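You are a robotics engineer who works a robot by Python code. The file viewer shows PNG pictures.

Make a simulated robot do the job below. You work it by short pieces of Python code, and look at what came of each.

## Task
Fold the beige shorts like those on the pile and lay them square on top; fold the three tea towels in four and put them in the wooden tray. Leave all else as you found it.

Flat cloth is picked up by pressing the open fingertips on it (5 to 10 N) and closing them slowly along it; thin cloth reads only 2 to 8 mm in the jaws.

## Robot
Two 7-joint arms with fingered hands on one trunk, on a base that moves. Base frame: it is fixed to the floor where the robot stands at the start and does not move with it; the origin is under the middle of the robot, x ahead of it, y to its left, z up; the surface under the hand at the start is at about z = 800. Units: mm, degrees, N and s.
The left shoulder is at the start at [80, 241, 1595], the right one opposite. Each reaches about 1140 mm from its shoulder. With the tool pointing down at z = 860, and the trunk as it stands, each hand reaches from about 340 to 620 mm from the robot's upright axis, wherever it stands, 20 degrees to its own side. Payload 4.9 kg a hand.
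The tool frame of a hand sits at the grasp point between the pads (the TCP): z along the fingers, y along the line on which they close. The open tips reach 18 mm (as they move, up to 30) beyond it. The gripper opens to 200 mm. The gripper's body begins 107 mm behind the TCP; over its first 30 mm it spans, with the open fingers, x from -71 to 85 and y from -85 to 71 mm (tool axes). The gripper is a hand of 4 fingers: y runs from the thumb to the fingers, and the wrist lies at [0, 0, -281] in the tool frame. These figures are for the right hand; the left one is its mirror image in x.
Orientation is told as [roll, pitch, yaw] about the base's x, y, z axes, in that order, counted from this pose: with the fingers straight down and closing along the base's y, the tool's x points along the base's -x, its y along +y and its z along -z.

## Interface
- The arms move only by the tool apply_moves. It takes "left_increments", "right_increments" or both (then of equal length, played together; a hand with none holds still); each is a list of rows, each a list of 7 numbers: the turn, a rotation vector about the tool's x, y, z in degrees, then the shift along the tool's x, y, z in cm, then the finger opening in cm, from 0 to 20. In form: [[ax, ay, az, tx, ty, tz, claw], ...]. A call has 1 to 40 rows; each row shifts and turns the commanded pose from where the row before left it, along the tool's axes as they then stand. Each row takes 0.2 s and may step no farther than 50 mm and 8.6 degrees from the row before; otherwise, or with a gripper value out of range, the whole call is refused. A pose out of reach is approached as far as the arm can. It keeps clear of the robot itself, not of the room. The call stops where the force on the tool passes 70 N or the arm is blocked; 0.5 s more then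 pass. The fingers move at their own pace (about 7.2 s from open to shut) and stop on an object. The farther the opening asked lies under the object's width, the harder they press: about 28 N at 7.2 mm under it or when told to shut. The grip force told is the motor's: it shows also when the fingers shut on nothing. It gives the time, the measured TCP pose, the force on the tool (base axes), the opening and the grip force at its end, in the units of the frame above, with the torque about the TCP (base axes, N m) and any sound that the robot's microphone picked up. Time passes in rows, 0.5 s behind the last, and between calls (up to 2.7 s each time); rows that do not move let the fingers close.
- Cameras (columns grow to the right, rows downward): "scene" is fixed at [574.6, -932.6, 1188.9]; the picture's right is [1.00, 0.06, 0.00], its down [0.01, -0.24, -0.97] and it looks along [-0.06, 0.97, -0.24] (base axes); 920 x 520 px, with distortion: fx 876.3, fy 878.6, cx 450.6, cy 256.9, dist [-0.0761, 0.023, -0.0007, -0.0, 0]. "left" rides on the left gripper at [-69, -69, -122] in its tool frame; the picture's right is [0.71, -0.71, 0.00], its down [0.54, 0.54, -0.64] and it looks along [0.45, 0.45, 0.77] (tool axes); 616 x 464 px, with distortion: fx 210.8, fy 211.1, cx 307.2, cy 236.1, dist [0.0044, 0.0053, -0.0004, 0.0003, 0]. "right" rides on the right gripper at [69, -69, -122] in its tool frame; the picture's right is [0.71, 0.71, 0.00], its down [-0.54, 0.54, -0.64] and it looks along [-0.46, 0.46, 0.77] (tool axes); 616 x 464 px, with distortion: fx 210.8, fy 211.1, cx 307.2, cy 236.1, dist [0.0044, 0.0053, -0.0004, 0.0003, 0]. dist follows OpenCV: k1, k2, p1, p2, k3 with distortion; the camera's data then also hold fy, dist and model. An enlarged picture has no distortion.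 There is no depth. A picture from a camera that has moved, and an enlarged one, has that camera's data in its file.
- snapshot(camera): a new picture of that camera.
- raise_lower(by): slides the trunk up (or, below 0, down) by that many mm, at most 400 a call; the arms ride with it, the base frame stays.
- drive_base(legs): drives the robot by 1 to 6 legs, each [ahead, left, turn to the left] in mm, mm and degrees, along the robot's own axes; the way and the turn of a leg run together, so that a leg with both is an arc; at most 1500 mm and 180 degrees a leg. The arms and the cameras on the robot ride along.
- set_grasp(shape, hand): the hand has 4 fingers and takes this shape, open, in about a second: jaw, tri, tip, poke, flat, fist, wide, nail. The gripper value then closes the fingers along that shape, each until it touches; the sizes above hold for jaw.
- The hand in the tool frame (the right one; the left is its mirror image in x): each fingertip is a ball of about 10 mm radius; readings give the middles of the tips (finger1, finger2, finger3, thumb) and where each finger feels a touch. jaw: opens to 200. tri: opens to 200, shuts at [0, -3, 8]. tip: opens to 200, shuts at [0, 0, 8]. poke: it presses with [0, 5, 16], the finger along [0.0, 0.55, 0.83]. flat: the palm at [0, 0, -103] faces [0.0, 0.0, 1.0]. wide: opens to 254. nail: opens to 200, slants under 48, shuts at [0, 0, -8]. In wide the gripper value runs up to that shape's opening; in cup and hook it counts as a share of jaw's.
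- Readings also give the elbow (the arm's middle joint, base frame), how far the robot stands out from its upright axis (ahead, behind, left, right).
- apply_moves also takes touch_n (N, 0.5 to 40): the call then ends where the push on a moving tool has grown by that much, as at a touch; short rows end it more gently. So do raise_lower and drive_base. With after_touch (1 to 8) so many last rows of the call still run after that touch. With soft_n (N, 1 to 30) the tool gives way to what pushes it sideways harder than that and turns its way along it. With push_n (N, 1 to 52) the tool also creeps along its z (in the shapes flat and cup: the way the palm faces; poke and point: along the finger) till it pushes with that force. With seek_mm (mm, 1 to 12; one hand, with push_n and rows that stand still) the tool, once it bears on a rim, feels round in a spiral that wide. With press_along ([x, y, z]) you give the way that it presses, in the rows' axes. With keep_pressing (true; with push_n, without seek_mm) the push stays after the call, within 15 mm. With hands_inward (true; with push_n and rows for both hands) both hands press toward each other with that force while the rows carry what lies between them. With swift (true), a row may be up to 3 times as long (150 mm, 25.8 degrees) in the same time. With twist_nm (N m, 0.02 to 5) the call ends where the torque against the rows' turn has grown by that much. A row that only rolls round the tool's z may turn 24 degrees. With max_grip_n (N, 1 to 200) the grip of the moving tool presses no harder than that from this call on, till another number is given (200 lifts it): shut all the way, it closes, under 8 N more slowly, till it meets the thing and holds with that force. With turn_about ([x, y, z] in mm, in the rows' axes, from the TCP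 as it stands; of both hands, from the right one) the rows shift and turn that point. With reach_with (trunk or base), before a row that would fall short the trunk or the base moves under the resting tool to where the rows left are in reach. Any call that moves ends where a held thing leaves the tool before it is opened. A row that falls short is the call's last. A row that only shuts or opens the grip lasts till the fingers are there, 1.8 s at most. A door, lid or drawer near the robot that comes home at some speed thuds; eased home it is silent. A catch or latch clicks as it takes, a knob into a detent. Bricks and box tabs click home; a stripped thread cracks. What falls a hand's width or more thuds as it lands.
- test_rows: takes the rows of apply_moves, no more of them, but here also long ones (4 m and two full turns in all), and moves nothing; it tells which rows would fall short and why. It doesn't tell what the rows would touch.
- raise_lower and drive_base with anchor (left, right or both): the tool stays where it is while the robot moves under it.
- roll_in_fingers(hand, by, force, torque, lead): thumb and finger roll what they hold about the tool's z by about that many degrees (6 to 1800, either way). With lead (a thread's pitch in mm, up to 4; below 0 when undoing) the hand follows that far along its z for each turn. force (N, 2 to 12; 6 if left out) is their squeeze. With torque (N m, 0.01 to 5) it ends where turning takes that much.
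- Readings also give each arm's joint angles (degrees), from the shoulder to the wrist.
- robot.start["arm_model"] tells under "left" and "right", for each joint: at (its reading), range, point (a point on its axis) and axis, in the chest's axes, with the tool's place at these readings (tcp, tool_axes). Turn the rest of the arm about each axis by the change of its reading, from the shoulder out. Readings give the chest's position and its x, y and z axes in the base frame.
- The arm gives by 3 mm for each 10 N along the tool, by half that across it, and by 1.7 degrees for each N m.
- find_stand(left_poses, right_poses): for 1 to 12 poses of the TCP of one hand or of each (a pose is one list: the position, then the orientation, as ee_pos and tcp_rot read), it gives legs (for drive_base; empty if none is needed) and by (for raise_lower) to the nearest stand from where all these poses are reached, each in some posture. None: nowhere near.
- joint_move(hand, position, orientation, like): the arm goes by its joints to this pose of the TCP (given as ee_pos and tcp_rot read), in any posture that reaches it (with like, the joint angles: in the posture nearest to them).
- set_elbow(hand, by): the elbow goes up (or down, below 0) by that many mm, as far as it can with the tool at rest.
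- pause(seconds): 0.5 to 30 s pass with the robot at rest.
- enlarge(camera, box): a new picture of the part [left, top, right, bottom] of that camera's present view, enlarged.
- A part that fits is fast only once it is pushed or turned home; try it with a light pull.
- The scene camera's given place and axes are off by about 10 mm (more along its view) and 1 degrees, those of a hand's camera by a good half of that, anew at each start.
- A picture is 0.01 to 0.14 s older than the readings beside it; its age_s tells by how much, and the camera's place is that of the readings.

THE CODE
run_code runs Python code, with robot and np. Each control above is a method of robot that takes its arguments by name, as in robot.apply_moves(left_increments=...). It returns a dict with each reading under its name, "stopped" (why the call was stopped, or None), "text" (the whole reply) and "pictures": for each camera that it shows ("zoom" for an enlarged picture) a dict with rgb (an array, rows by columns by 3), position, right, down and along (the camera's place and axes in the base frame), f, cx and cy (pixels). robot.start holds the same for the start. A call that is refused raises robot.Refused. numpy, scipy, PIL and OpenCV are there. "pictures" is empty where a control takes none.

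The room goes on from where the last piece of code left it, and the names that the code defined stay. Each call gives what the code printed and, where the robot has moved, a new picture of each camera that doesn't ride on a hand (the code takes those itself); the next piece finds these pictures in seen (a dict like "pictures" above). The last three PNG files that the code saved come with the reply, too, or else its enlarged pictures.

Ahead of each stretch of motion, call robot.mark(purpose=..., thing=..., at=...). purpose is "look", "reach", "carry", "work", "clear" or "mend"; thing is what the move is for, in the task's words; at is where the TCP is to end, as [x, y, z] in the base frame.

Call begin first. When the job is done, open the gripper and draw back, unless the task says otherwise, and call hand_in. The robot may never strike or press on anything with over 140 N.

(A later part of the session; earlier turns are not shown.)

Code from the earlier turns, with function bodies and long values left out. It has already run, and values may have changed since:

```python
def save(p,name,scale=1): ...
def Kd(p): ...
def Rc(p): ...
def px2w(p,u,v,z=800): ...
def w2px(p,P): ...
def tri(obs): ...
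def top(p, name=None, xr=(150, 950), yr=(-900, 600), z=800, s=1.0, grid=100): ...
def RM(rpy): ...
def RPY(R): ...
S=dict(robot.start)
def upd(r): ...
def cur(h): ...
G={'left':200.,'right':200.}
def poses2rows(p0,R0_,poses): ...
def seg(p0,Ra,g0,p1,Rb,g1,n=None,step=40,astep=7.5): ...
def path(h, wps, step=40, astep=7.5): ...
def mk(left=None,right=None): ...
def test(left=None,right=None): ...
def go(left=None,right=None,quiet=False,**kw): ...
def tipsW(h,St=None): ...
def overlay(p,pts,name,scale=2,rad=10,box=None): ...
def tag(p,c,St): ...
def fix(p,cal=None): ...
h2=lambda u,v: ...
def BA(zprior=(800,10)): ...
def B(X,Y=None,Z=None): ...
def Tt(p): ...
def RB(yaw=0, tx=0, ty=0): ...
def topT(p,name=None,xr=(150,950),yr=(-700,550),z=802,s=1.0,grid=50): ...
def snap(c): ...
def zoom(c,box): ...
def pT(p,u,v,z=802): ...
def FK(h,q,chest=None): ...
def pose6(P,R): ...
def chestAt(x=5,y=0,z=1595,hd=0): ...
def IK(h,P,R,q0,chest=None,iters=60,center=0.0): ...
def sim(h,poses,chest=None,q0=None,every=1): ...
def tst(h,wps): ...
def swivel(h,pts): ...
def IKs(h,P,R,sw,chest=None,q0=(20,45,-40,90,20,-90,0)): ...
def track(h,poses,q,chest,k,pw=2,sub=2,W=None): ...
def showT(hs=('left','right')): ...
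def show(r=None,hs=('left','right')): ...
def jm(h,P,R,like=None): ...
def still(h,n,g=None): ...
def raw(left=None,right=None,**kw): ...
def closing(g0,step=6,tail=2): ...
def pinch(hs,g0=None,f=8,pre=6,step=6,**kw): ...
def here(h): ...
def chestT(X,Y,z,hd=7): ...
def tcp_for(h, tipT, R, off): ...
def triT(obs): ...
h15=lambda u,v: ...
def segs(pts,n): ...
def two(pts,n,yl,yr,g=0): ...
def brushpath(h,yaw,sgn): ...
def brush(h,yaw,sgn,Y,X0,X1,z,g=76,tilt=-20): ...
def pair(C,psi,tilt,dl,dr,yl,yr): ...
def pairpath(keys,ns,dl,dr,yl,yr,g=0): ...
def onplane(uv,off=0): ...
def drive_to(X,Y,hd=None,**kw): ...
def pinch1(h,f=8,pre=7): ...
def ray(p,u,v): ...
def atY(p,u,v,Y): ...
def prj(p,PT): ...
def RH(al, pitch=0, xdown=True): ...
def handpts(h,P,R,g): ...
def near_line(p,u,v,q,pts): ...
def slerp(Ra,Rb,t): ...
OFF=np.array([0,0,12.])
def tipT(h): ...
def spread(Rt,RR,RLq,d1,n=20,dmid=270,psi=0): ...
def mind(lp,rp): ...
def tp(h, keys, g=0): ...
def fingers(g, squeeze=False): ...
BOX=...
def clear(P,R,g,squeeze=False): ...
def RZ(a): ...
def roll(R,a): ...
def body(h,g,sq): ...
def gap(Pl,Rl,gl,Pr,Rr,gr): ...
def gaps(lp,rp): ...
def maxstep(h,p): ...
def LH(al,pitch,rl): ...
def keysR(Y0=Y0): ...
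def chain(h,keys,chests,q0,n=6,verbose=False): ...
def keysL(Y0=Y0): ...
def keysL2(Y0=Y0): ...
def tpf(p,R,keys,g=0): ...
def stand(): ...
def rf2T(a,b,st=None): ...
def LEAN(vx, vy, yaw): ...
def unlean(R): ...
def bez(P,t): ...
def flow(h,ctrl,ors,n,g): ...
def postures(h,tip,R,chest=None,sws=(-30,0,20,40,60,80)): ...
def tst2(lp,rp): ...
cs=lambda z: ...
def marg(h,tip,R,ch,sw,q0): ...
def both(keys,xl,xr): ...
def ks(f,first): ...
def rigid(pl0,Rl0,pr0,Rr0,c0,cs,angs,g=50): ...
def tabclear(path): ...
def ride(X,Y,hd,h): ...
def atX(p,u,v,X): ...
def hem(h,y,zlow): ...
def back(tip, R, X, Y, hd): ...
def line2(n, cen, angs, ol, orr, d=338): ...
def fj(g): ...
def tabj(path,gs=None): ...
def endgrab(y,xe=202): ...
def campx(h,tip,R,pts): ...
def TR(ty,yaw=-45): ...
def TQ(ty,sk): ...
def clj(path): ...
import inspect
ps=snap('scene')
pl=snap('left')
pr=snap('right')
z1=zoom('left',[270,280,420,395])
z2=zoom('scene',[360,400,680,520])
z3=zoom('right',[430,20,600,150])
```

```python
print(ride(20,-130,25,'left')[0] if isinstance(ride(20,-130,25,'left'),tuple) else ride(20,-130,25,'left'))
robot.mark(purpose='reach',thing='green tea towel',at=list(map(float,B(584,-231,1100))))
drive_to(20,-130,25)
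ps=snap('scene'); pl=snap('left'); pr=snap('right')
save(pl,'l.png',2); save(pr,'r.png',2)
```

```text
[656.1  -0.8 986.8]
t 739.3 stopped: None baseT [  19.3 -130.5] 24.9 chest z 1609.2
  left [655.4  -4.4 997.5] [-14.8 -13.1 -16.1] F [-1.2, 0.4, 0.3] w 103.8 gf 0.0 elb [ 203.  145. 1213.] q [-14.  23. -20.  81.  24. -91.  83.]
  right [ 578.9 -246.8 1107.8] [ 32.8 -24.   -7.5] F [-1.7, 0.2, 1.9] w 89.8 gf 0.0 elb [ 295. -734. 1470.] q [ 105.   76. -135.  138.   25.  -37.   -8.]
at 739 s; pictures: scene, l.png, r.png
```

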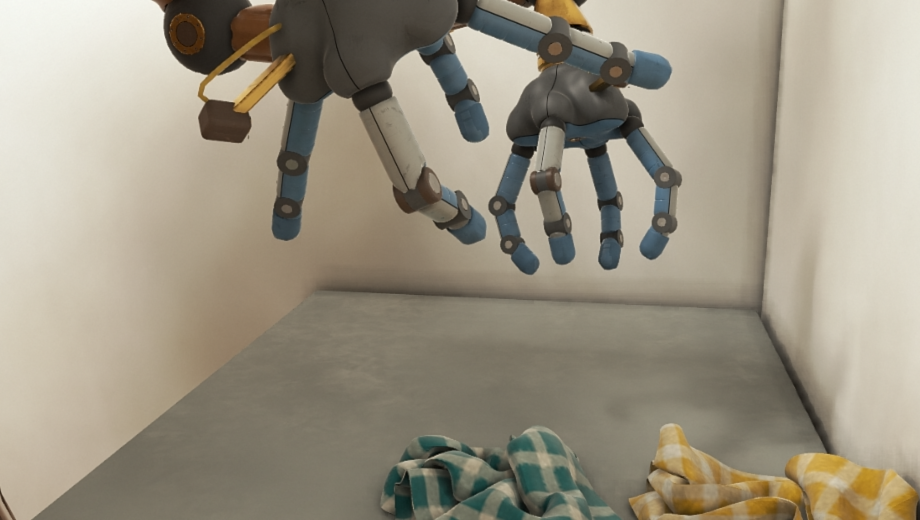

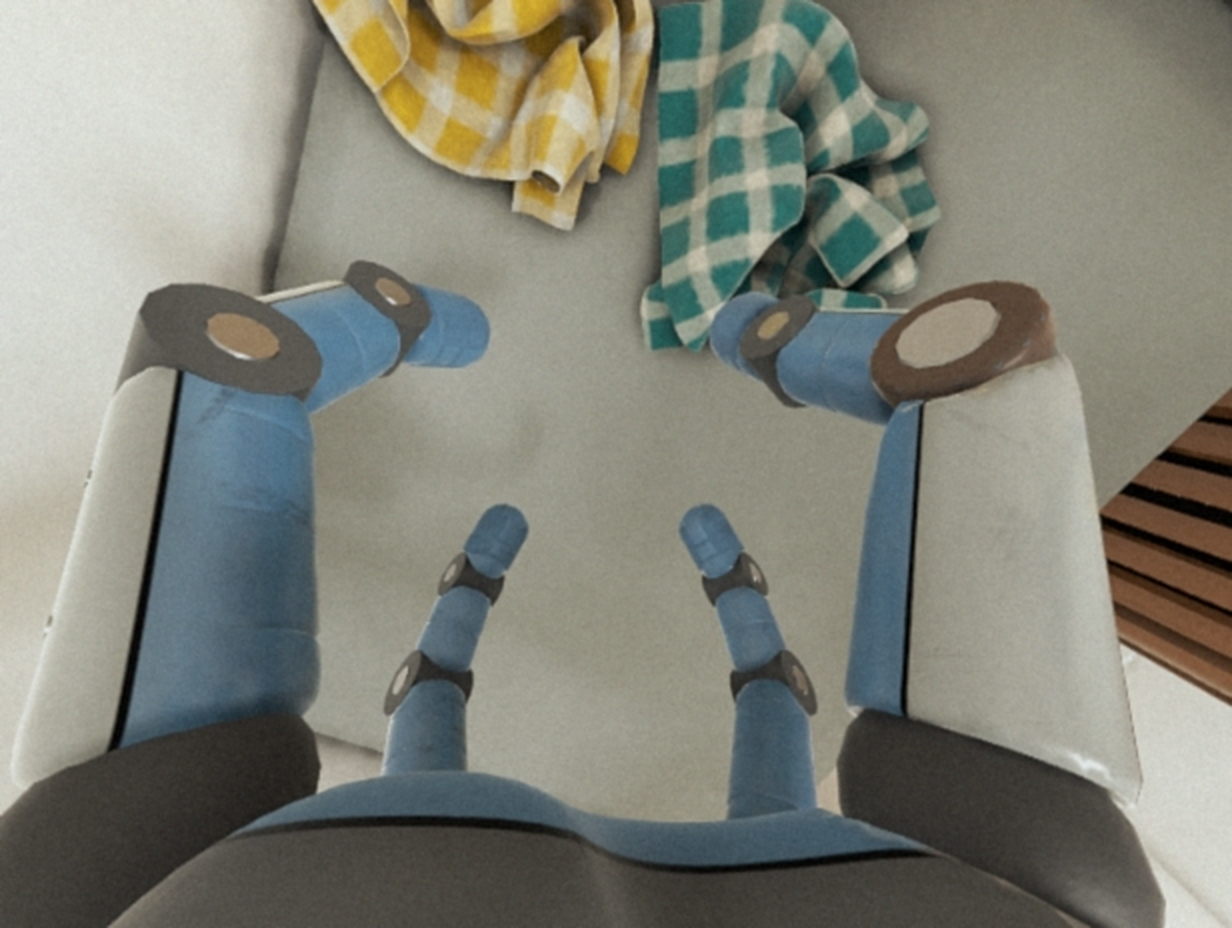

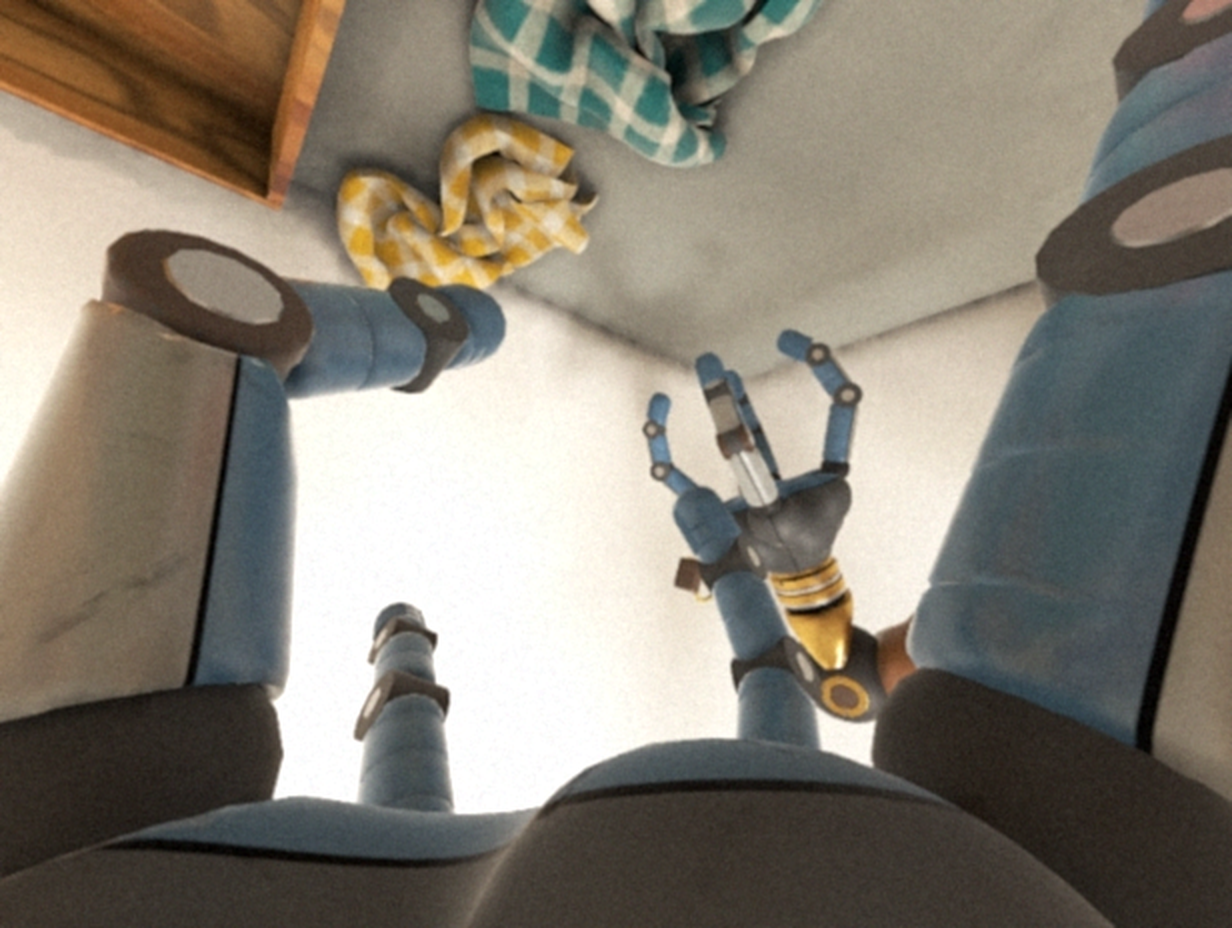

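```python
gA=zoom('left',[290,0,530,180]); save(gA,'z1.png',1.5)
gS=zoom('scene',[370,400,650,520]); save(gS,'z2.png')
gR=zoom('right',[220,0,420,150]); save(gR,'z3.png',1.5)
```

```text
at 739 s; pictures: z1.png, z2.png, z3.png
```

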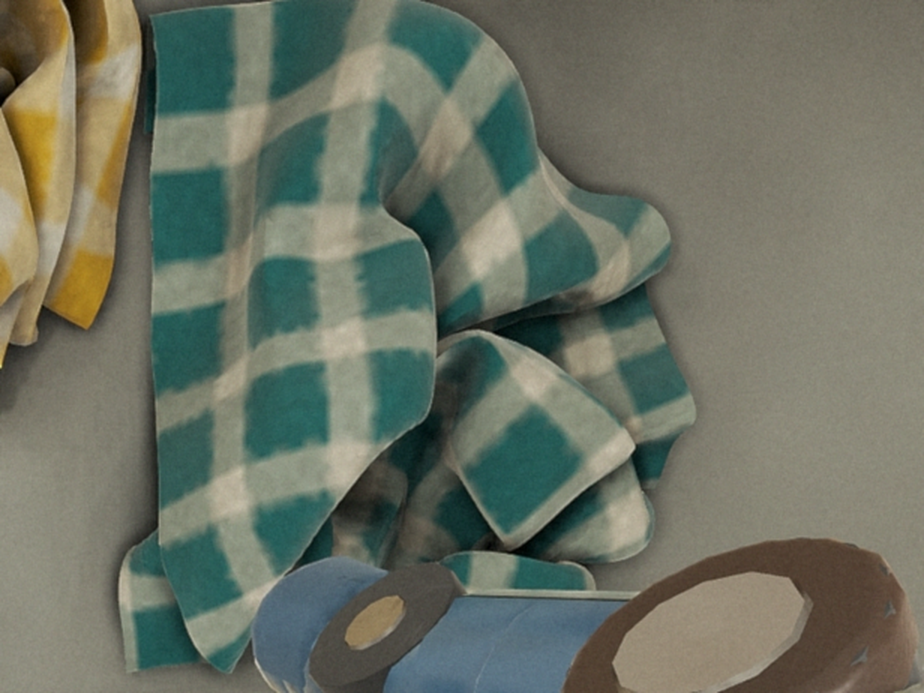

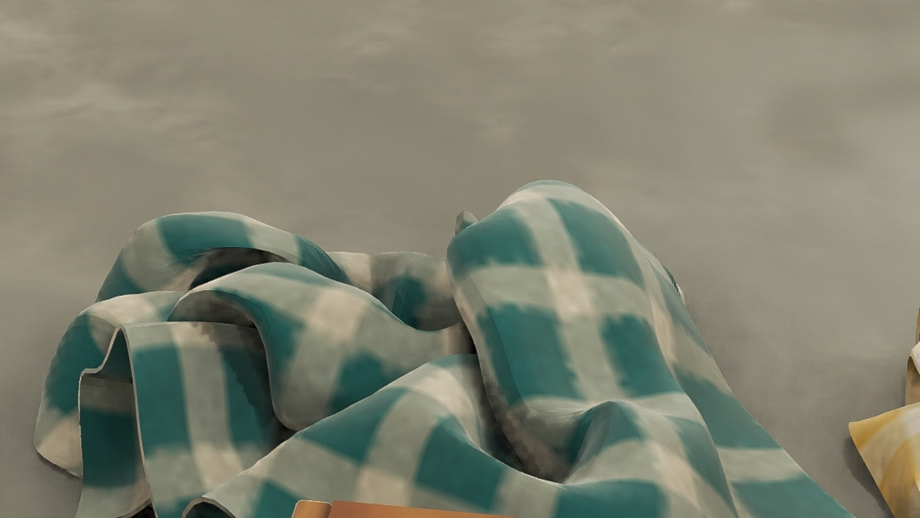

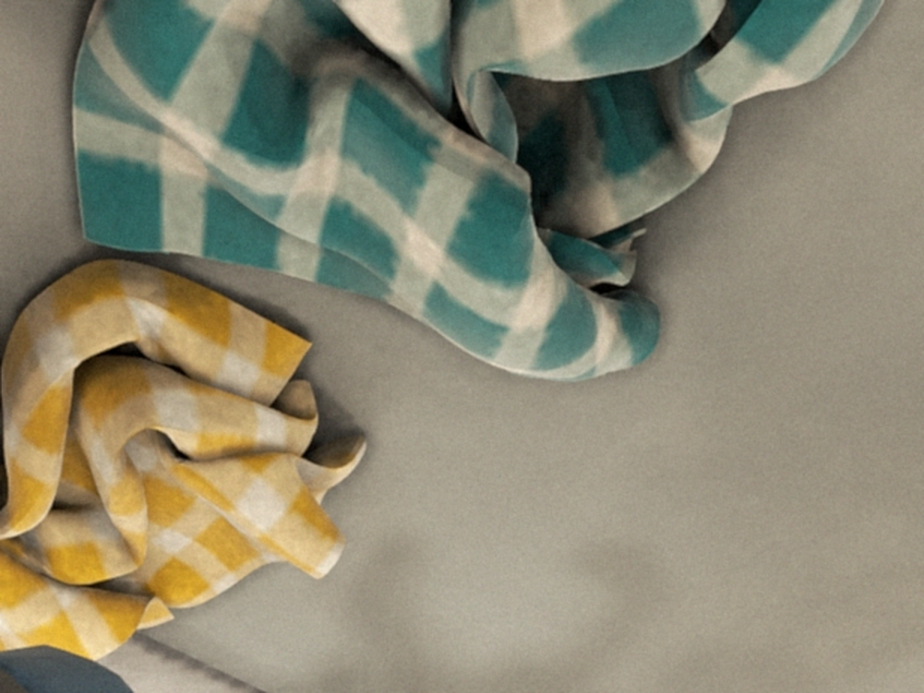

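```python
yA=zoom('left',[150,0,350,150]); save(yA,'z1.png',1.5)
yS=zoom('scene',[620,400,920,520]); save(yS,'z2.png')
yR=zoom('right',[160,45,310,157]); save(yR,'z3.png',1.5)
```

```text
at 739 s; pictures: z1.png, z2.png, z3.png
```

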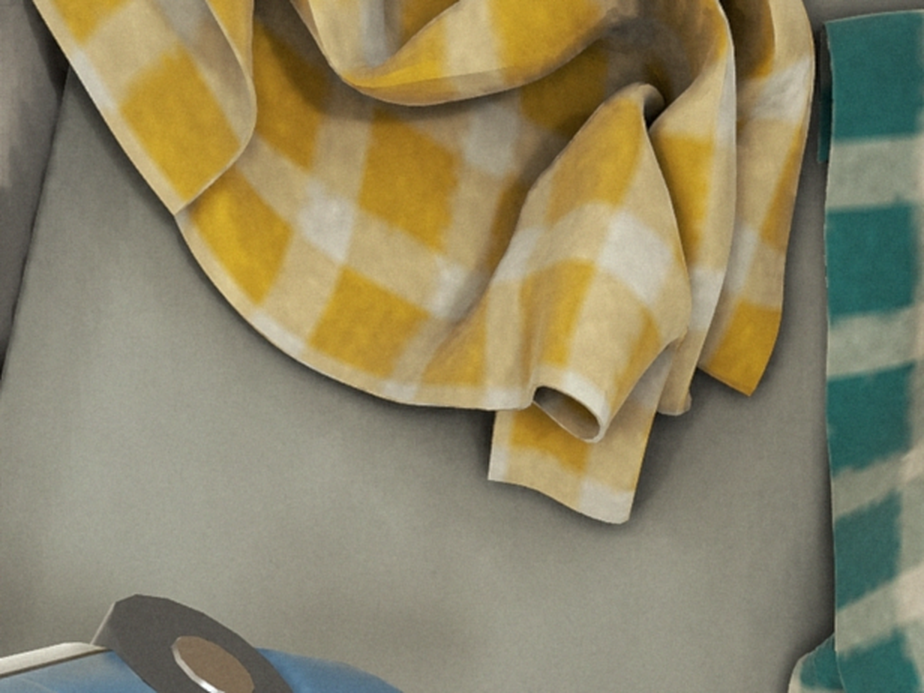

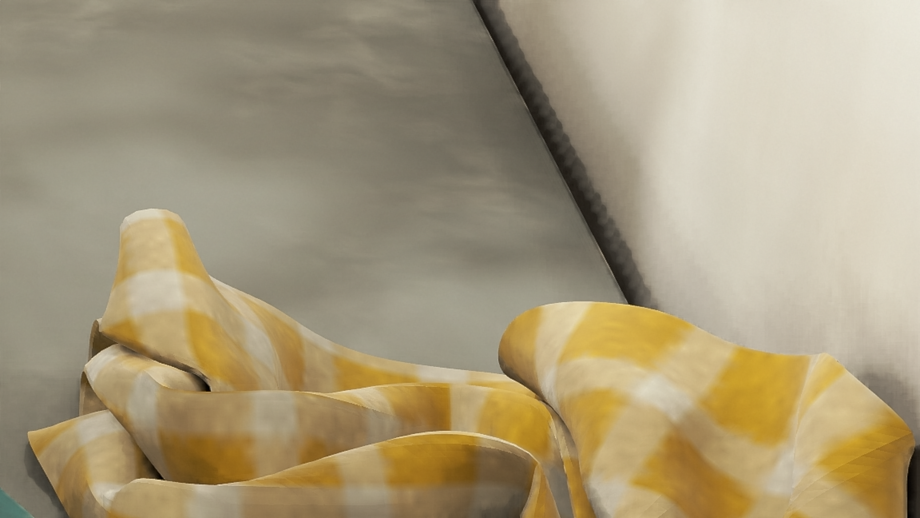

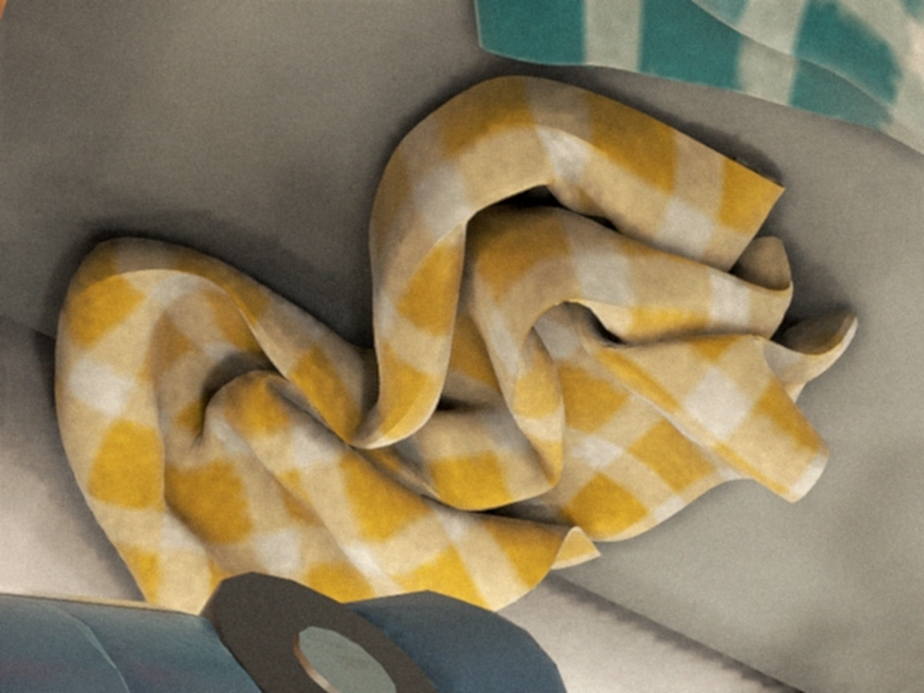

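```python
k=1/1.5
print('green A',triT([(gA,153*k,13*k),(gR,85*k,238*k)]), triT([(gA,153*k,13*k),(gR,85*k,238*k),(z1,88,148)]))
print('edge s1',triT([(gA,152*k,115*k),(gR,163*k,250*k)]))
print('edge s1b',triT([(gA,152*k,172*k),(gR,203*k,254*k)]))
print('edge s2',triT([(gA,155*k,272*k),(gR,278*k,271*k)]))
print('edge s2b',triT([(gA,156*k,315*k),(gR,316*k,281*k)]))
print('edge s3',triT([(gA,158*k,398*k),(gR,388*k,303*k)]))
print('edge s4',triT([(gA,160*k,500*k),(gR,492*k,363*k)]))
print('other edge',triT([(gA,232*k,3*k),(gR,76*k,150*k)]))
print('yellow 1',triT([(yA,752*k,396*k),(yR,783*k,188*k),(yS,28,432)]))
print('yellow 2',triT([(yA,176*k,214*k),(yR,600*k,555*k),(yS,822,354)]))
print('yellow 3',pT(yA,490*k,480*k),pT(yA,630*k,520*k), triT([(yA,630*k,520*k),(yR,857*k,318*k)]))
print('green B',pT(gA,125*k,672*k),'C',pT(gA,507*k,548*k,830))
```

```text
green A (array([ 725., -215.,  809.]), array([1.3, 1.3])) (array([ 726., -216.,  805.]), array([1.4, 3.1, 2.4]))
edge s1 (array([ 713., -194.,  807.]), array([1.8, 1.8]))
edge s1b (array([ 706., -182.,  804.]), array([1.5, 1.5]))
edge s2 (array([ 692., -159.,  804.]), array([0.5, 0.5]))
edge s2b (array([ 686., -148.,  805.]), array([0.8, 0.8]))
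edge s3 (array([ 673., -126.,  808.]), array([1., 1.]))
edge s4 (array([655., -94., 824.]), array([3.2, 3.2]))
other edge (array([ 704., -229.,  807.]), array([1.4, 1.4]))
yellow 1 (array([ 704., -134.,  805.]), array([1.1, 0.6, 1.4]))
yellow 2 (array([891., -91., 809.]), array([26.1, 20. , 41.7]))
yellow 3 [765.3 -79.3 802. ] [723.3 -89.2 802. ] (array([722., -88., 806.]), array([0.8, 0.8]))
green B [638.1 -38.8 802. ] C [ 541.5 -138.4  830. ]
at 739 s; pictures: none, as the robot has not moved
```

```python
print('c13',triT([(gA,230*k,380*k),(gR,425*k,260*k)]))
print('c14',triT([(gA,232*k,485*k),(gR,522*k,318*k)]))
print('c23',triT([(gA,345*k,335*k),(gS,568,290)]),triT([(gA,345*k,335*k),(gR,465*k,160*k)]))
print('c24',triT([(gA,350*k,455*k),(gS,535,205)]))
print('c15',triT([(gA,250*k,590*k),(gR,605*k,325*k)]))
print('tip',triT([(gA,228*k,668*k),(gR,655*k,335*k)]))
for uv in [(545,182),(455,250),(670,275)]:
    print(uv,[atY(gS,*uv,Y).round() for Y in (-60,-90,-120)])
```

```text
c13 (array([ 650., -137.,  820.]), array([4.8, 4.8]))
c14 (array([ 634., -107.,  832.]), array([5., 5.]))
c23 (array([ 630., -158.,  848.]), array([0.9, 0.9])) (array([ 621., -160.,  831.]), array([9.2, 9.2]))
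c24 (array([ 616., -129.,  858.]), array([2.1, 2.1]))
c15 (array([614., -83., 833.]), array([2.3, 2.3]))
tip (array([606., -58., 824.]), array([0.8, 0.8]))
(545, 182) [array([615., -60., 833.]), array([617., -90., 847.]), array([ 620., -120.,  861.])]
(455, 250) [array([588., -60., 809.]), array([592., -90., 824.]), array([ 595., -120.,  839.])]
(670, 275) [array([652., -60., 807.]), array([653., -90., 821.]), array([ 654., -120.,  836.])]
at 739 s; pictures: none, as the robot has not moved
```

```python
print(BOX)
for chz in (1609,1719):
  ch=chestT(20,-130,chz,25)
  print('chest',chz)
  for al in (30,60,90):
    print('al',al)
    p=tp('right',[((450,-260,1060),RH(al,0,False),16,45),((560,-20,1020),RH(al,0,False),8,45)])
    sim('right',p,ch,every=100)
ch=chestT(20,-130,1719,25)
for R_ in (RB(-72,0,0),RB(-72,30,-15),RB(-45,45,-30)):
    p=tp('left',[((620,-128,826),RB(-72),10,60),((580,0,1450),R_,20,0)])
    sim('left',p,ch,every=10)
```

```text
{'near': ([584, -668, 800], [593, -308, 870]), 'far': ([843, -668, 800], [852, -308, 870]), 'right': ([584, -668, 800], [852, -658, 870]), 'left': ([584, -318, 800], [852, -308, 870]), 'pile': ([250, -645, 800], [560, -365, 855]), 'back': ([898, -900, 700], [1000, 500, 2000]), 'lwall': ([-500, 487, 0], [1000, 600, 2000])}
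chest 1609
al 30
right [ 571. -249. 1105.] err 0 0 q [ 105.   79. -137.  134.   25.  -27.    1.] elbT [ 292. -737. 1493.]
right [ 550.  -26. 1020.] err 100 16 q [ 105.   34. -145.  110.  -57.  -29.  170.] elbT [ 252. -531. 1221.]
al 60
right [ 571. -249. 1105.] err 0 0 q [ 105.   78. -135.  134.   32.  -29.   -6.] elbT [ 294. -736. 1490.]
right [ 554.  -30. 1020.] err 28 17 q [ 105.   44. -145.  107.  161.   -7.  -46.] elbT [ 264. -593. 1265.]
al 90
right [ 571. -248. 1105.] err 0 0 q [ 103.   80. -135.  134.   35.  -30.   -6.] elbT [ 309. -734. 1500.]
right [ 560.  -32. 1020.] err 0 0 q [  91.   42. -131.   84.  160.  -48.  -44.] elbT [ 331. -561. 1261.]
chest 1719
al 30
right [ 571. -249. 1105.] err 0 0 q [ 105.   69. -144.  121.   19.  -21.   -2.] elbT [ 285. -711. 1529.]
right [ 550.  -26. 1020.] err 74 13 q [-21.  13. -48.   5.  65.  89.  82.] elbT [ 255. -202. 1290.]
al 60
right [ 571. -249. 1105.] err 0 0 q [ 104.   69. -142.  121.   25.  -23.   -7.] elbT [ 292. -710. 1531.]
right [ 554.  -30. 1020.] err 32 20 q [ 105.   38. -145.   92.  159.  -16.  -48.] elbT [ 257. -553. 1344.]
al 90
right [ 571. -248. 1105.] err 0 0 q [ 102.   70. -141.  121.   28.  -25.   -9.] elbT [ 304. -710. 1537.]
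right [ 560.  -32. 1020.] err 0 0 q [  82.   32. -123.   58.  160.  -61.  -52.] elbT [ 338. -479. 1328.]
left [652. -17. 982.] err 0 0 q [-18.  27. -22.  58.  25. -74.  75.] elbT [ 221.  135. 1338.]
left [ 618. -122.  869.] err 18 1 q [-38.  46. -66.  14.  55. -52.  48.] elbT [ 303.    8. 1423.]
left [ 598.  -58. 1181.] err 0 0 q [  2.  48. -74.  85.  46. -98.  68.] elbT [ 308.  237. 1429.]
left [ 580.   -0. 1462.] err 0 0 q [   8.   72.  -70.  102.   75. -112.   80.] elbT [ 366.  324. 1596.]
left [652. -17. 982.] err 0 0 q [-18.  27. -22.  58.  25. -74.  75.] elbT [ 221.  135. 1338.]
left [ 618. -121.  869.] err 13 1 q [-38.  46. -66.  14.  55. -51.  48.] elbT [ 302.   10. 1421.]
left [ 595.  -56. 1181.] err 0 0 q [ 16.  40. -82. 101.  34. -87.  68.] elbT [ 233.  281. 1381.]
left [ 574.    3. 1460.] err 0 0 q [  22.   50.  -67.  128.   46. -101.   73.] elbT [ 256.  352. 1446.]
left [652. -17. 982.] err 0 0 q [-18.  27. -22.  58.  25. -74.  75.] elbT [ 221.  135. 1338.]
left [ 618. -121.  869.] err 10 1 q [-37.  46. -66.  14.  56. -50.  48.] elbT [ 302.   13. 1421.]
left [ 593.  -54. 1180.] err 0 0 q [ 27.  29. -82. 105.  31. -78.  71.] elbT [ 157.  272. 1333.]
left [ 572.    5. 1457.] err 0 0 q [ 36.  30. -69. 135.  38. -84.  83.] elbT [ 135.  306. 1338.]
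at 739 s; pictures: none, as the robot has not moved
```

```python
ch=chestT(20,-130,1719,25)
for al in (30,60,90):
  for xd in (False,True):
    print('al',al,'xdown',xd); postures('right',(580,-20,1040),RH(al,0,xd),ch,sws=(0,30,60))
print('holder');postures('right',(650,-60,1340),RB(-90,75),ch,sws=(0,30,60))
print('holder2');postures('right',(650,-60,1340),RZ(60)@RB(-90,75),ch,sws=(0,30,60))
print('final');postures('right',(522,20,1115),RB(0,0,15),chestT(-148,-262,1712,45),sws=(0,30,60))
```

```text
al 30 xdown False
 sw 0 -26 [ 20. -25. -18.  81. 164. -33. -84.] [  38. -317. 1297.]
 sw 0 0 [-22. -22.  -0.  81.  31.  35.  64.] [ 102. -410. 1289.]
 sw 30 30 [-69. -25.  19.  81.  68.  51.  45.] [ 214. -470. 1299.]
 sw 60 60 [-104.  -33.   27.   81.   92.   70.   41.] [ 339. -468. 1324.]
al 30 xdown True
 sw 0 0 [ -22.  -22.   -0.   81. -149.  -35.   64.] [ 102. -410. 1289.]
 sw 0 0 [ -22.  -22.   -0.   81.   31.   35. -116.] [ 102. -410. 1289.]
 sw 30 30 [ -69.  -25.   19.   81. -112.  -51.   45.] [ 214. -471. 1299.]
 sw 30 30 [ -69.  -25.   19.   81.   68.   51. -135.] [ 214. -471. 1299.]
 sw 60 60 [-104.  -33.   27.   81.  -88.  -70.   41.] [ 338. -468. 1325.]
 sw 60 60 [-104.  -33.   27.   81.   92.   70. -139.] [ 339. -468. 1325.]
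al 60 xdown False
 sw 0 0 [ 15. -17.   0.  77. 112. -56. -36.] [ 100. -331. 1280.]
 sw 0 0 [ 15. -17.   0.  77. -68.  56. 144.] [ 100. -331. 1280.]
 sw 30 30 [-39. -22.  27.  77. 146. -41. -53.] [ 149. -442. 1290.]
 sw 30 30 [-39. -22.  27.  77. -34.  41. 127.] [ 149. -442. 1290.]
 sw 60 42 [-55. -25.  32.  77. 164. -38. -64.] [ 183. -478. 1301.]
 sw 60 60 [-74. -31.  34.  77.  13.  38.  97.] [ 244. -514. 1320.]
al 60 xdown True
 sw 0 0 [ 15. -17.   0.  77. -68.  56. -36.] [ 100. -331. 1280.]
 sw 30 30 [-39. -22.  27.  77. -34.  41. -53.] [ 149. -442. 1290.]
 sw 30 61 [ -75.  -32.   34.   77. -164.  -38.   95.] [ 250. -516. 1322.]
 sw 60 60 [-74. -31.  34.  77.  13.  38. -83.] [ 244. -514. 1320.]
 sw 60 62 [ -75.  -32.   34.   77. -164.  -38.   95.] [ 251. -516. 1322.]
al 90 xdown False
 sw 0 0 [ 28.   1.  -3.  61.  90. -90. -28.] [ 237. -315. 1273.]
 sw 0 0 [ 28.   1.  -3.  61. -90.  90. 152.] [ 237. -315. 1273.]
 sw 30 30 [  99.   15. -101.   61.  116.  -74.  -32.] [ 259. -406. 1285.]
 sw 30 30 [-81. -15.  79.  61. -64.  74. 148.] [ 258. -406. 1285.]
 sw 30 30 [  99.   15. -101.   61.  -64.   74.  148.] [ 258. -406. 1285.]
 sw 60 60 [  87.   28. -116.   61.  146.  -63.  -43.] [ 317. -472. 1318.]
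 sw 60 60 [-93. -28.  64.  61. -34.  63. 137.] [ 316. -472. 1318.]
 sw 60 60 [-93. -28.  64.  61. 146. -63. -43.] [ 317. -472. 1318.]
 sw 60 60 [  87.   28. -116.   61.  -34.   63.  137.] [ 316. -472. 1318.]
al 90 xdown True
 sw 0 0 [ 28.   1.  -3.  61. -90.  90. -28.] [ 237. -315. 1273.]
 sw 30 103 [  66.   45. -137.   61. -164.  -59.  112.] [ 430. -490. 1384.]
 sw 30 30 [  99.   15. -101.   61.  -64.   74.  -32.] [ 258. -406. 1285.]
 sw 60 103 [  66.   45. -137.   61. -164.  -59.  112.] [ 431. -490. 1384.]
 sw 60 60 [  87.   28. -116.   61.  -34.   63.  -43.] [ 316. -472. 1318.]
holder
 sw 0 0 [-30. -16.  -1. 131. -59. -67.  54.] [ 143. -381. 1277.]
 sw 0 0 [ -30.  -16.   -1.  131.  121.   67. -126.] [ 143. -381. 1277.]
 sw 30 30 [-97. -28.  48. 131. -52. -90.  70.] [ 316. -459. 1313.]
 sw 30 30 [ -97.  -28.   48.  131.  128.   90. -110.] [ 316. -459. 1313.]
 sw 60 40 [-107.  -35.   52.  131.  -48.  -97.   76.] [ 372. -469. 1339.]
 sw 60 40 [-107.  -35.   52.  131.  132.   97. -104.] [ 372. -469. 1339.]
holder2
 sw 0 0 [ 23. -15.   0. 130.  61. -69. -55.] [ 118. -318. 1276.]
 sw 0 0 [  23.  -15.    0.  130. -119.   69.  125.] [ 118. -318. 1276.]
 sw 30 30 [-46. -28.  51. 130.  63. -45. -40.] [ 159. -502. 1312.]
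 sw 30 30 [ -46.  -28.   50.  130. -117.   45.  140.] [ 159. -502. 1312.]
 sw 60 60 [-71. -49.  56. 130.  50. -21. -11.] [ 257. -634. 1410.]
 sw 60 60 [ -71.  -49.   56.  130. -130.   21.  169.] [ 257. -634. 1410.]
final
 sw 0 0 [   9.   14.    0.   96.   12. -102.  -51.] [ 197. -290. 1290.]
 sw 0 5 [  22.   15.  -16.   96. -164.  101.  133.] [ 211. -309. 1291.]
 sw 30 30 [ 60.  28. -69.  96.  34. -92. -29.] [ 298. -397. 1324.]
 sw 30 30 [  60.   28.  -69.   96. -146.   92.  151.] [ 298. -397. 1324.]
 sw 60 60 [ 65.  49. -94.  96.  52. -76. -13.] [ 404. -453. 1417.]
 sw 60 60 [  65.   49.  -94.   96. -128.   76.  167.] [ 404. -453. 1417.]
at 739 s; pictures: none, as the robot has not moved
```

```python
Rw=RH(82,10,False)
rp=tp('right',[((490,-330,1085),Rw,16,45)])
lp=flow('left',[(650,-40,990),(620,-128,990),(620,-128,900)],[(0,0,-50),(0,0,-72),(0,0,-72)],16,60)
print(gaps(lp,rp)); print(tst2(lp,rp)); print(maxstep('right',rp),maxstep('left',lp))
sim('right',rp,every=4); sim('left',lp,every=8)
print([clear(*p) for p in lp[-2:]],[clear(*p) for p in rp[-2:]])
P=B(620,-128,826)-RB(-72)@OFF; print(clear(P,RB(-72),60), gap(P,RB(-72),60,*rp[-1]))
```

```text
[141, 141, 131, 119, 110, 101, 95, 90, 85, 82, 81, 81, 83, 87, 94, 104]
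['right hand would fall short: row 14, 15, 16 (row 14: joint 1, 3 at its end (1 is at the shoulder); short by 7.0 mm and 6.0 degrees; another posture of the arm reaches the last pose; with reach_with the robot looks for a place from which the rows are in reach)']
(9, np.float64(7.4)) (16, np.float64(6.9))
right [ 574. -253. 1107.] err 0 0 q [ 104.   78. -134.  136.   32.  -33.   -6.] elbT [ 306. -744. 1485.]
right [ 552. -277. 1103.] err 0 0 q [  92.   94. -145.  128.   70.   -2.   -6.] elbT [ 393. -730. 1605.]
right [ 530. -301. 1098.] err 0 0 q [ 104.   85. -141.  118.  150.  -25.  -69.] elbT [ 304. -756. 1537.]
right [ 507. -325. 1092.] err 21 7 q [ 104.   80. -141.  107.  158.  -43.  -54.] elbT [ 301. -748. 1495.]
right [ 488. -342. 1087.] err 45 15 q [ 104.   73. -139.   96.  158.  -57.  -38.] elbT [ 300. -731. 1444.]
left [654. -12. 998.] err 0 0 q [-15.  25. -22.  79.  22. -92.  80.] elbT [ 217.  137. 1221.]
left [633. -89. 986.] err 0 0 q [-21.  32. -34.  71.  19. -97.  59.] elbT [ 260.  107. 1248.]
left [ 620. -128.  912.] err 0 0 q [-26.  33. -37.  59.  20. -87.  51.] elbT [ 268.   82. 1255.]
[{}, {}] [{}, {}]
{'left': 29} 135
at 739 s; pictures: scene
```

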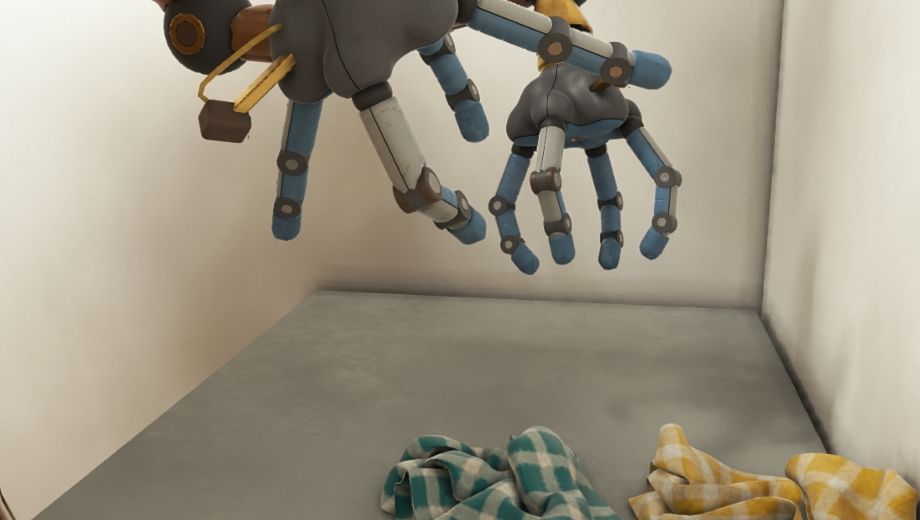

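```python
for tip,al,pi in [((540,-340,1050),90,40),((560,-340,1050),100,35),((560,-340,1080),100,20),((520,-330,1050),95,45),((600,-350,1100),105,25)]:
    rp=tp('right',[(tip,RH(al,pi,False),16,45)])
    print(tip,al,pi,min(gaps(lp,rp)),gap(P,RB(-72),60,*rp[-1]),[t[:140] for t in tst2(None,rp)])
    rp2=tp('right',[(tip,RH(al,pi,False),16,45),((580,-20,1030),RH(90,0,False),12,45)])
    print('   ',[t[:140] for t in tst2(None,rp2)]); sim('right',rp,every=100)
```

```text
(540, -340, 1050) 90 40 77 112 ['every row is in reach']
    ['every row is in reach']
right [ 577. -253. 1105.] err 0 0 q [ 105.   76. -134.  136.   30.  -37.   -5.] elbT [ 303. -741. 1473.]
right [ 540. -349. 1058.] err 0 0 q [ 104.   83. -138.  111.  136.  -34.  -16.] elbT [ 304. -754. 1522.]
(560, -340, 1050) 100 35 73 108 ['every row is in reach']
    ['every row is in reach']
right [ 578. -253. 1105.] err 0 0 q [ 104.   77. -134.  136.   31.  -36.   -5.] elbT [ 310. -741. 1479.]
right [ 562. -350. 1057.] err 0 0 q [ 102.   77. -132.  100.  137.  -50.  -22.] elbT [ 322. -738. 1479.]
(560, -340, 1080) 100 20 72 125 ['every row is in reach']
    ['every row is in reach']
right [ 578. -253. 1107.] err 0 0 q [ 103.   78. -134.  135.   33.  -34.   -6.] elbT [ 316. -742. 1488.]
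right [ 562. -351. 1084.] err 0 0 q [ 103.   73. -131.   92.  151.  -63.  -34.] elbT [ 316. -729. 1450.]
(520, -330, 1050) 95 45 67 102 ['every row is in reach']
    ['every row is in reach']
right [ 575. -252. 1105.] err 0 0 q [ 105.   76. -134.  136.   30.  -38.   -5.] elbT [ 303. -741. 1471.]
right [ 521. -338. 1058.] err 0 0 q [ 104.   83. -137.  115.  121.  -35.   -3.] elbT [ 307. -753. 1525.]
(600, -350, 1100) 105 25 76 153 ['every row is in reach']
    ['every row is in reach']
right [ 581. -254. 1108.] err 0 0 q [ 103.   78. -133.  135.   33.  -35.   -6.] elbT [ 318. -742. 1489.]
right [ 603. -361. 1105.] err 0 0 q [  96.   77. -128.   89.  151.  -65.  -32.] elbT [ 367. -723. 1484.]
at 739 s; pictures: scene
```

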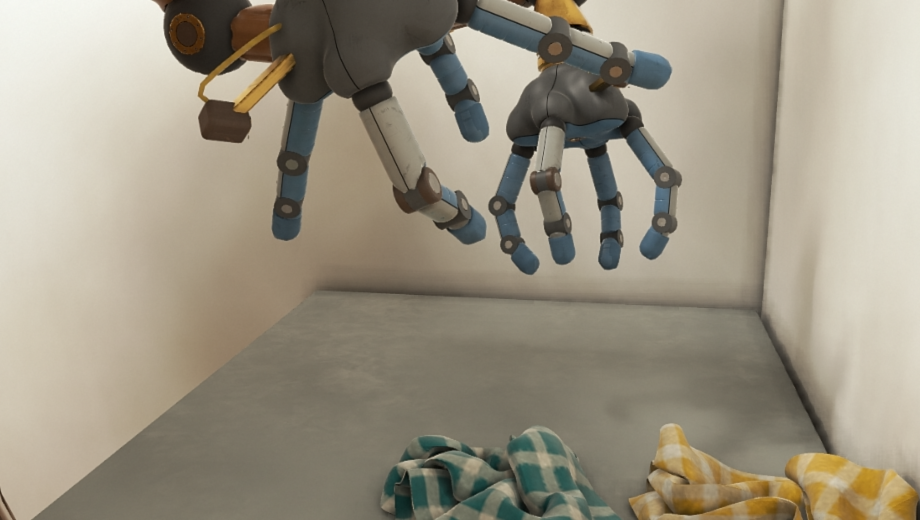

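```python
robot.mark(purpose='reach',thing='green tea towel',at=list(map(float,B(620,-128,838))))
upd(robot.set_grasp(shape='tip',hand='left'));G['left']=200
rp=tp('right',[((520,-335,1050),RH(95,42,False),18,45)])
lp=flow('left',[(650,-30,990),(620,-128,990),(620,-128,905)],[(0,0,-50),(0,0,-72),(0,0,-72)],20,60)
t=tst2(lp,rp);print(t)
if t==['every row is in reach']:
    go(lp,rp,quiet=True);showT()
    a=zoom('left',[200,90,420,255]);save(a,'z1.png',1.5)
    b=zoom('scene',[370,330,720,520]);save(b,'z2.png')
    pr=snap('right');save(pr,'r.png',2)
    print(S['left_fingertips'])
```

```text
['every row is in reach']
t 744.9 stopped: None baseT [  19.3 -130.5] 24.9 chest z 1609.0
  left [ 619.8 -128.2  916.4] [  0.2   0.  -71.9] F [0.3, 1.0, -0.3] w 59.8 gf 0.1 elb [ 261.   87. 1251.] q [-26.  33. -36.  61.  18. -88.  51.]
  right [ 520.4 -344.1 1058.5] [ -0.2  48.1 -85.2] F [-3.3, -0.9, 0.7] w 43.4 gf 0.1 elb [ 284. -749. 1513.] q [ 107.   82. -136.  113.  125.  -38.  -10.]
[[-145.6, -0.5, -14.3], [0.3, 39.5, 8.4], [144.5, 0.7, -10.7], [0.3, -39.4, 7.9]]
at 745 s; pictures: scene, z1.png, z2.png, r.png
```

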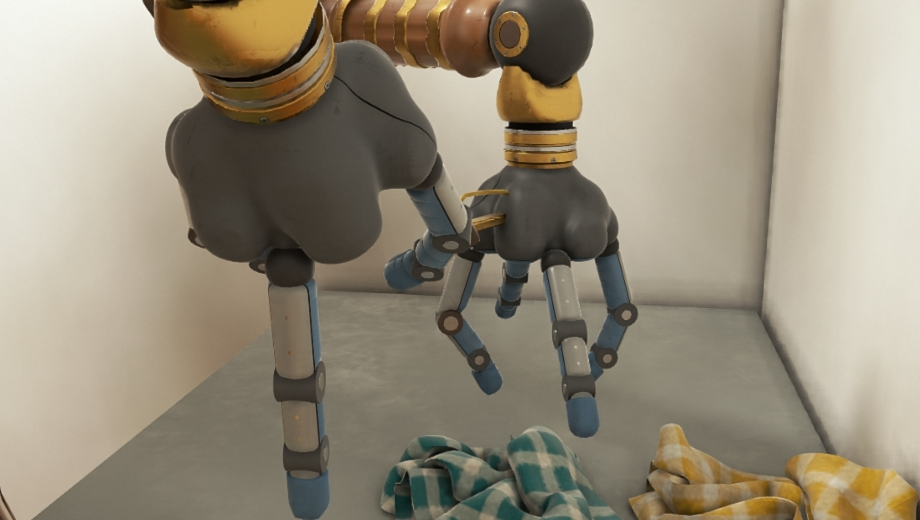

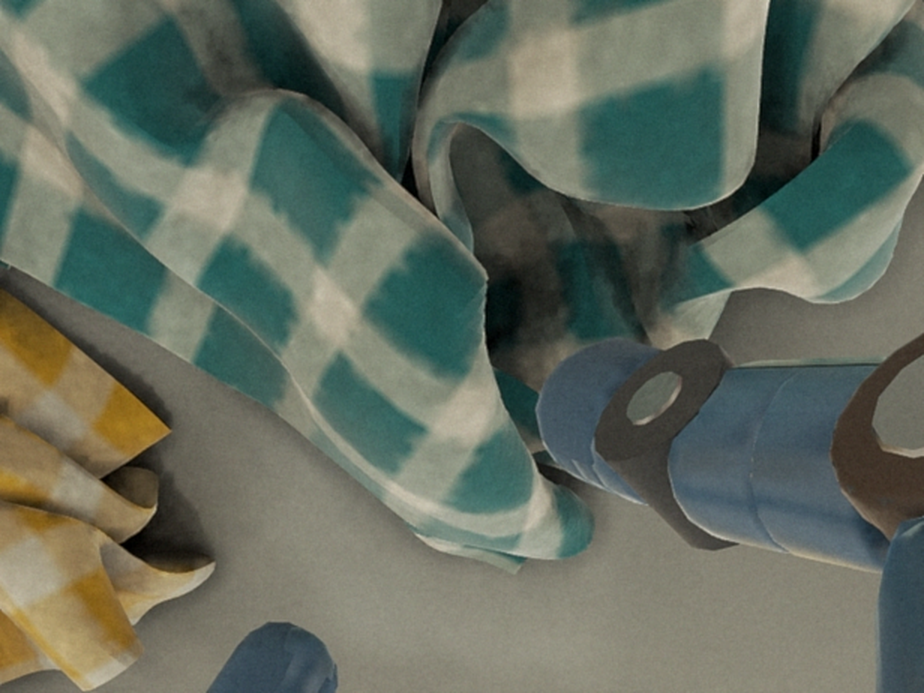

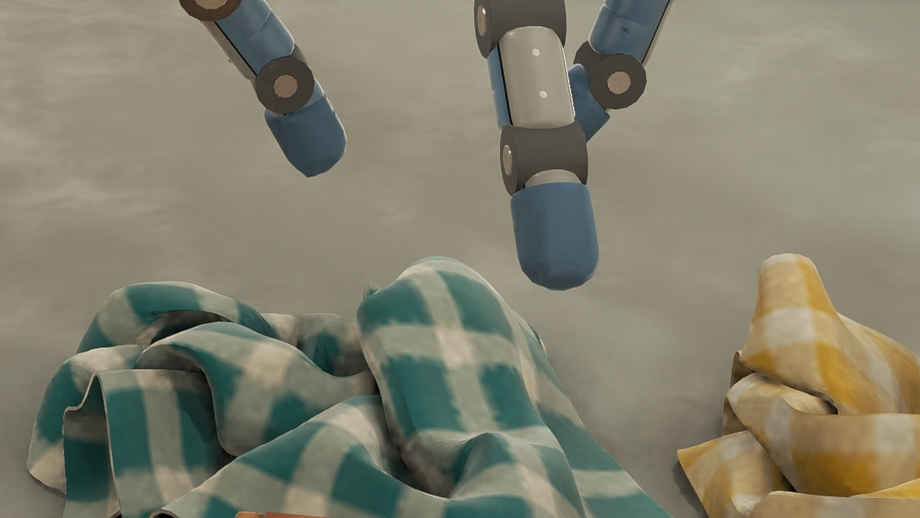

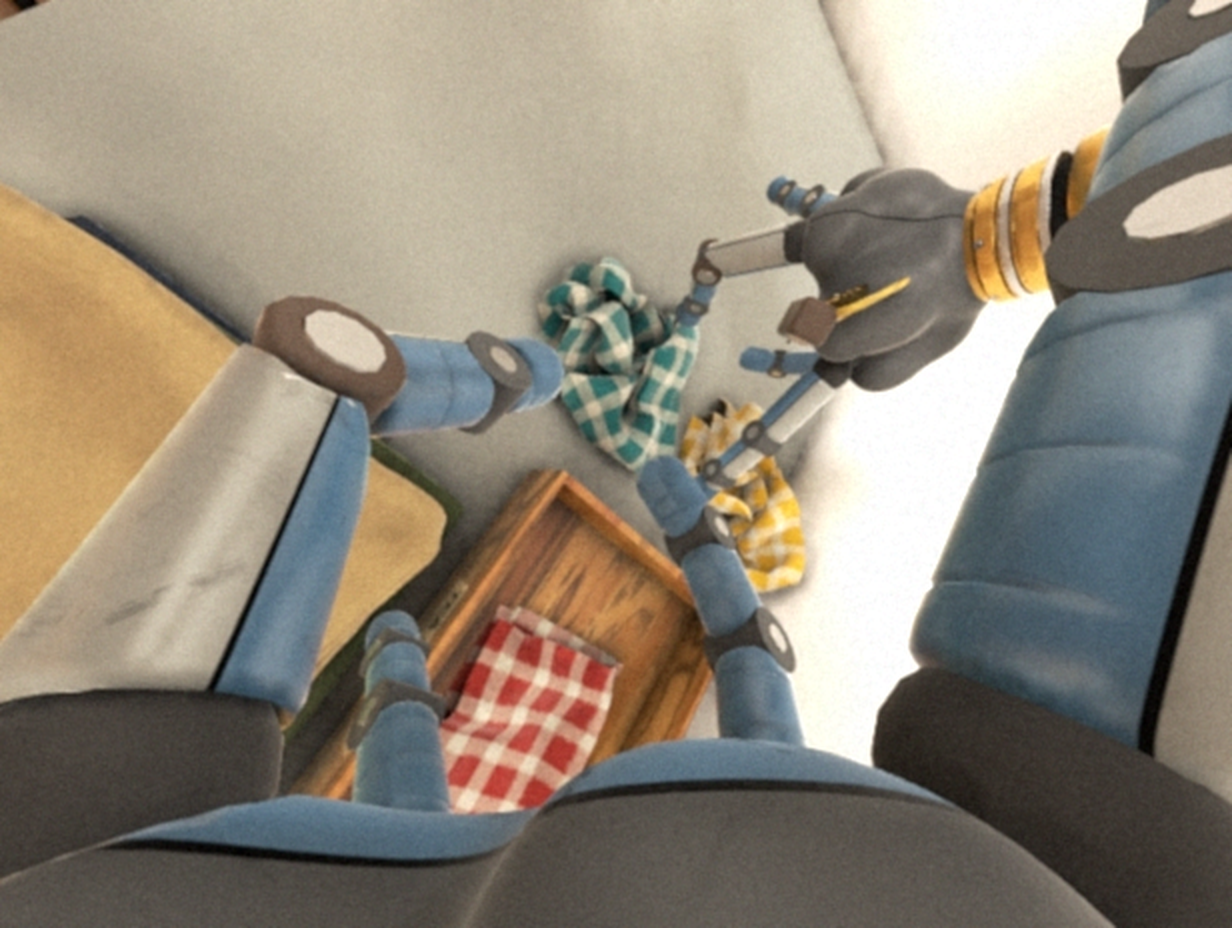

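```python
for c in [(620,-128),(620,-115)]:
  for s in(1,-1):
    q=np.array([c[0]+s*40*.95,c[1]+s*40*.31,828])
    print(q,np.round(prj(a,q))*1.5,np.round(prj(b,q)))
print(triT([(a,325*k,310*k),(b,453,352)]),triT([(a,470*k,410*k),(b,428,268)]))
```

```text
[ 658.  -115.6  828. ] [330. 465.] [547. 349.]
[ 582.  -140.4  828. ] [556.5 252. ] [316. 364.]
[ 658.  -102.6  828. ] [354. 501.] [548. 332.]
[ 582.  -127.4  828. ] [577.5 301.5] [322. 347.]
(array([ 630., -158.,  846.]), array([1., 1.])) (array([ 614., -126.,  858.]), array([3.7, 3.7]))
at 745 s; pictures: none, as the robot has not moved
```

```python
Rg=RB(-72)
go(tp('left',[((618,-119,850),Rg,3,60),((618,-119,826),Rg,3,60),((618,-119,826),Rg,1,30),((618,-119,826),Rg,2,0),((618,-119,826),Rg,2,0)]),quiet=True);showT(['left']);print(S['left_fingertips'])
if not S['stopped']:
    robot.mark(purpose='carry',thing='green tea towel',at=list(map(float,B(610,-90,1000))))
    go(tp('left',[((616,-116,860),Rg,3,0),((610,-90,1000),Rg,6,0)]),quiet=True);showT(['left']);print(S['left_fingertips'])
    pr=snap('right');save(pr,'r.png',2)
```

```text
t 748.7 stopped: None baseT [  19.3 -130.5] 24.9 chest z 1609.0
  left [ 618.2 -119.2  837.9] [  0.    0.2 -72. ] F [-0.2, -0.3, -0.9] w 18.1 gf 28.2 elb [ 271.   69. 1260.] q [-30.  34. -36.  46.  20. -76.  49.]
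[[-124.9, -0.3, 3.3], [0.0, 8.5, 2.0], [130.0, -0.2, 0.0], [-0.6, -10.8, 4.4]]
t 751.0 stopped: None baseT [  19.3 -130.5] 24.9 chest z 1609.0
  left [ 610.2  -89.3 1013.2] [ -0.1  -0.2 -72. ] F [-1.9, 0.0, -0.3] w 18.1 gf 27.8 elb [ 249.  117. 1240.] q [ -20.   30.  -36.   79.   18. -103.   50.]
[[-115.6, -0.1, 5.6], [0.0, 8.5, 2.0], [116.9, -0.5, 6.1], [-0.6, -10.8, 4.4]]
at 751 s; pictures: scene, r.png
```

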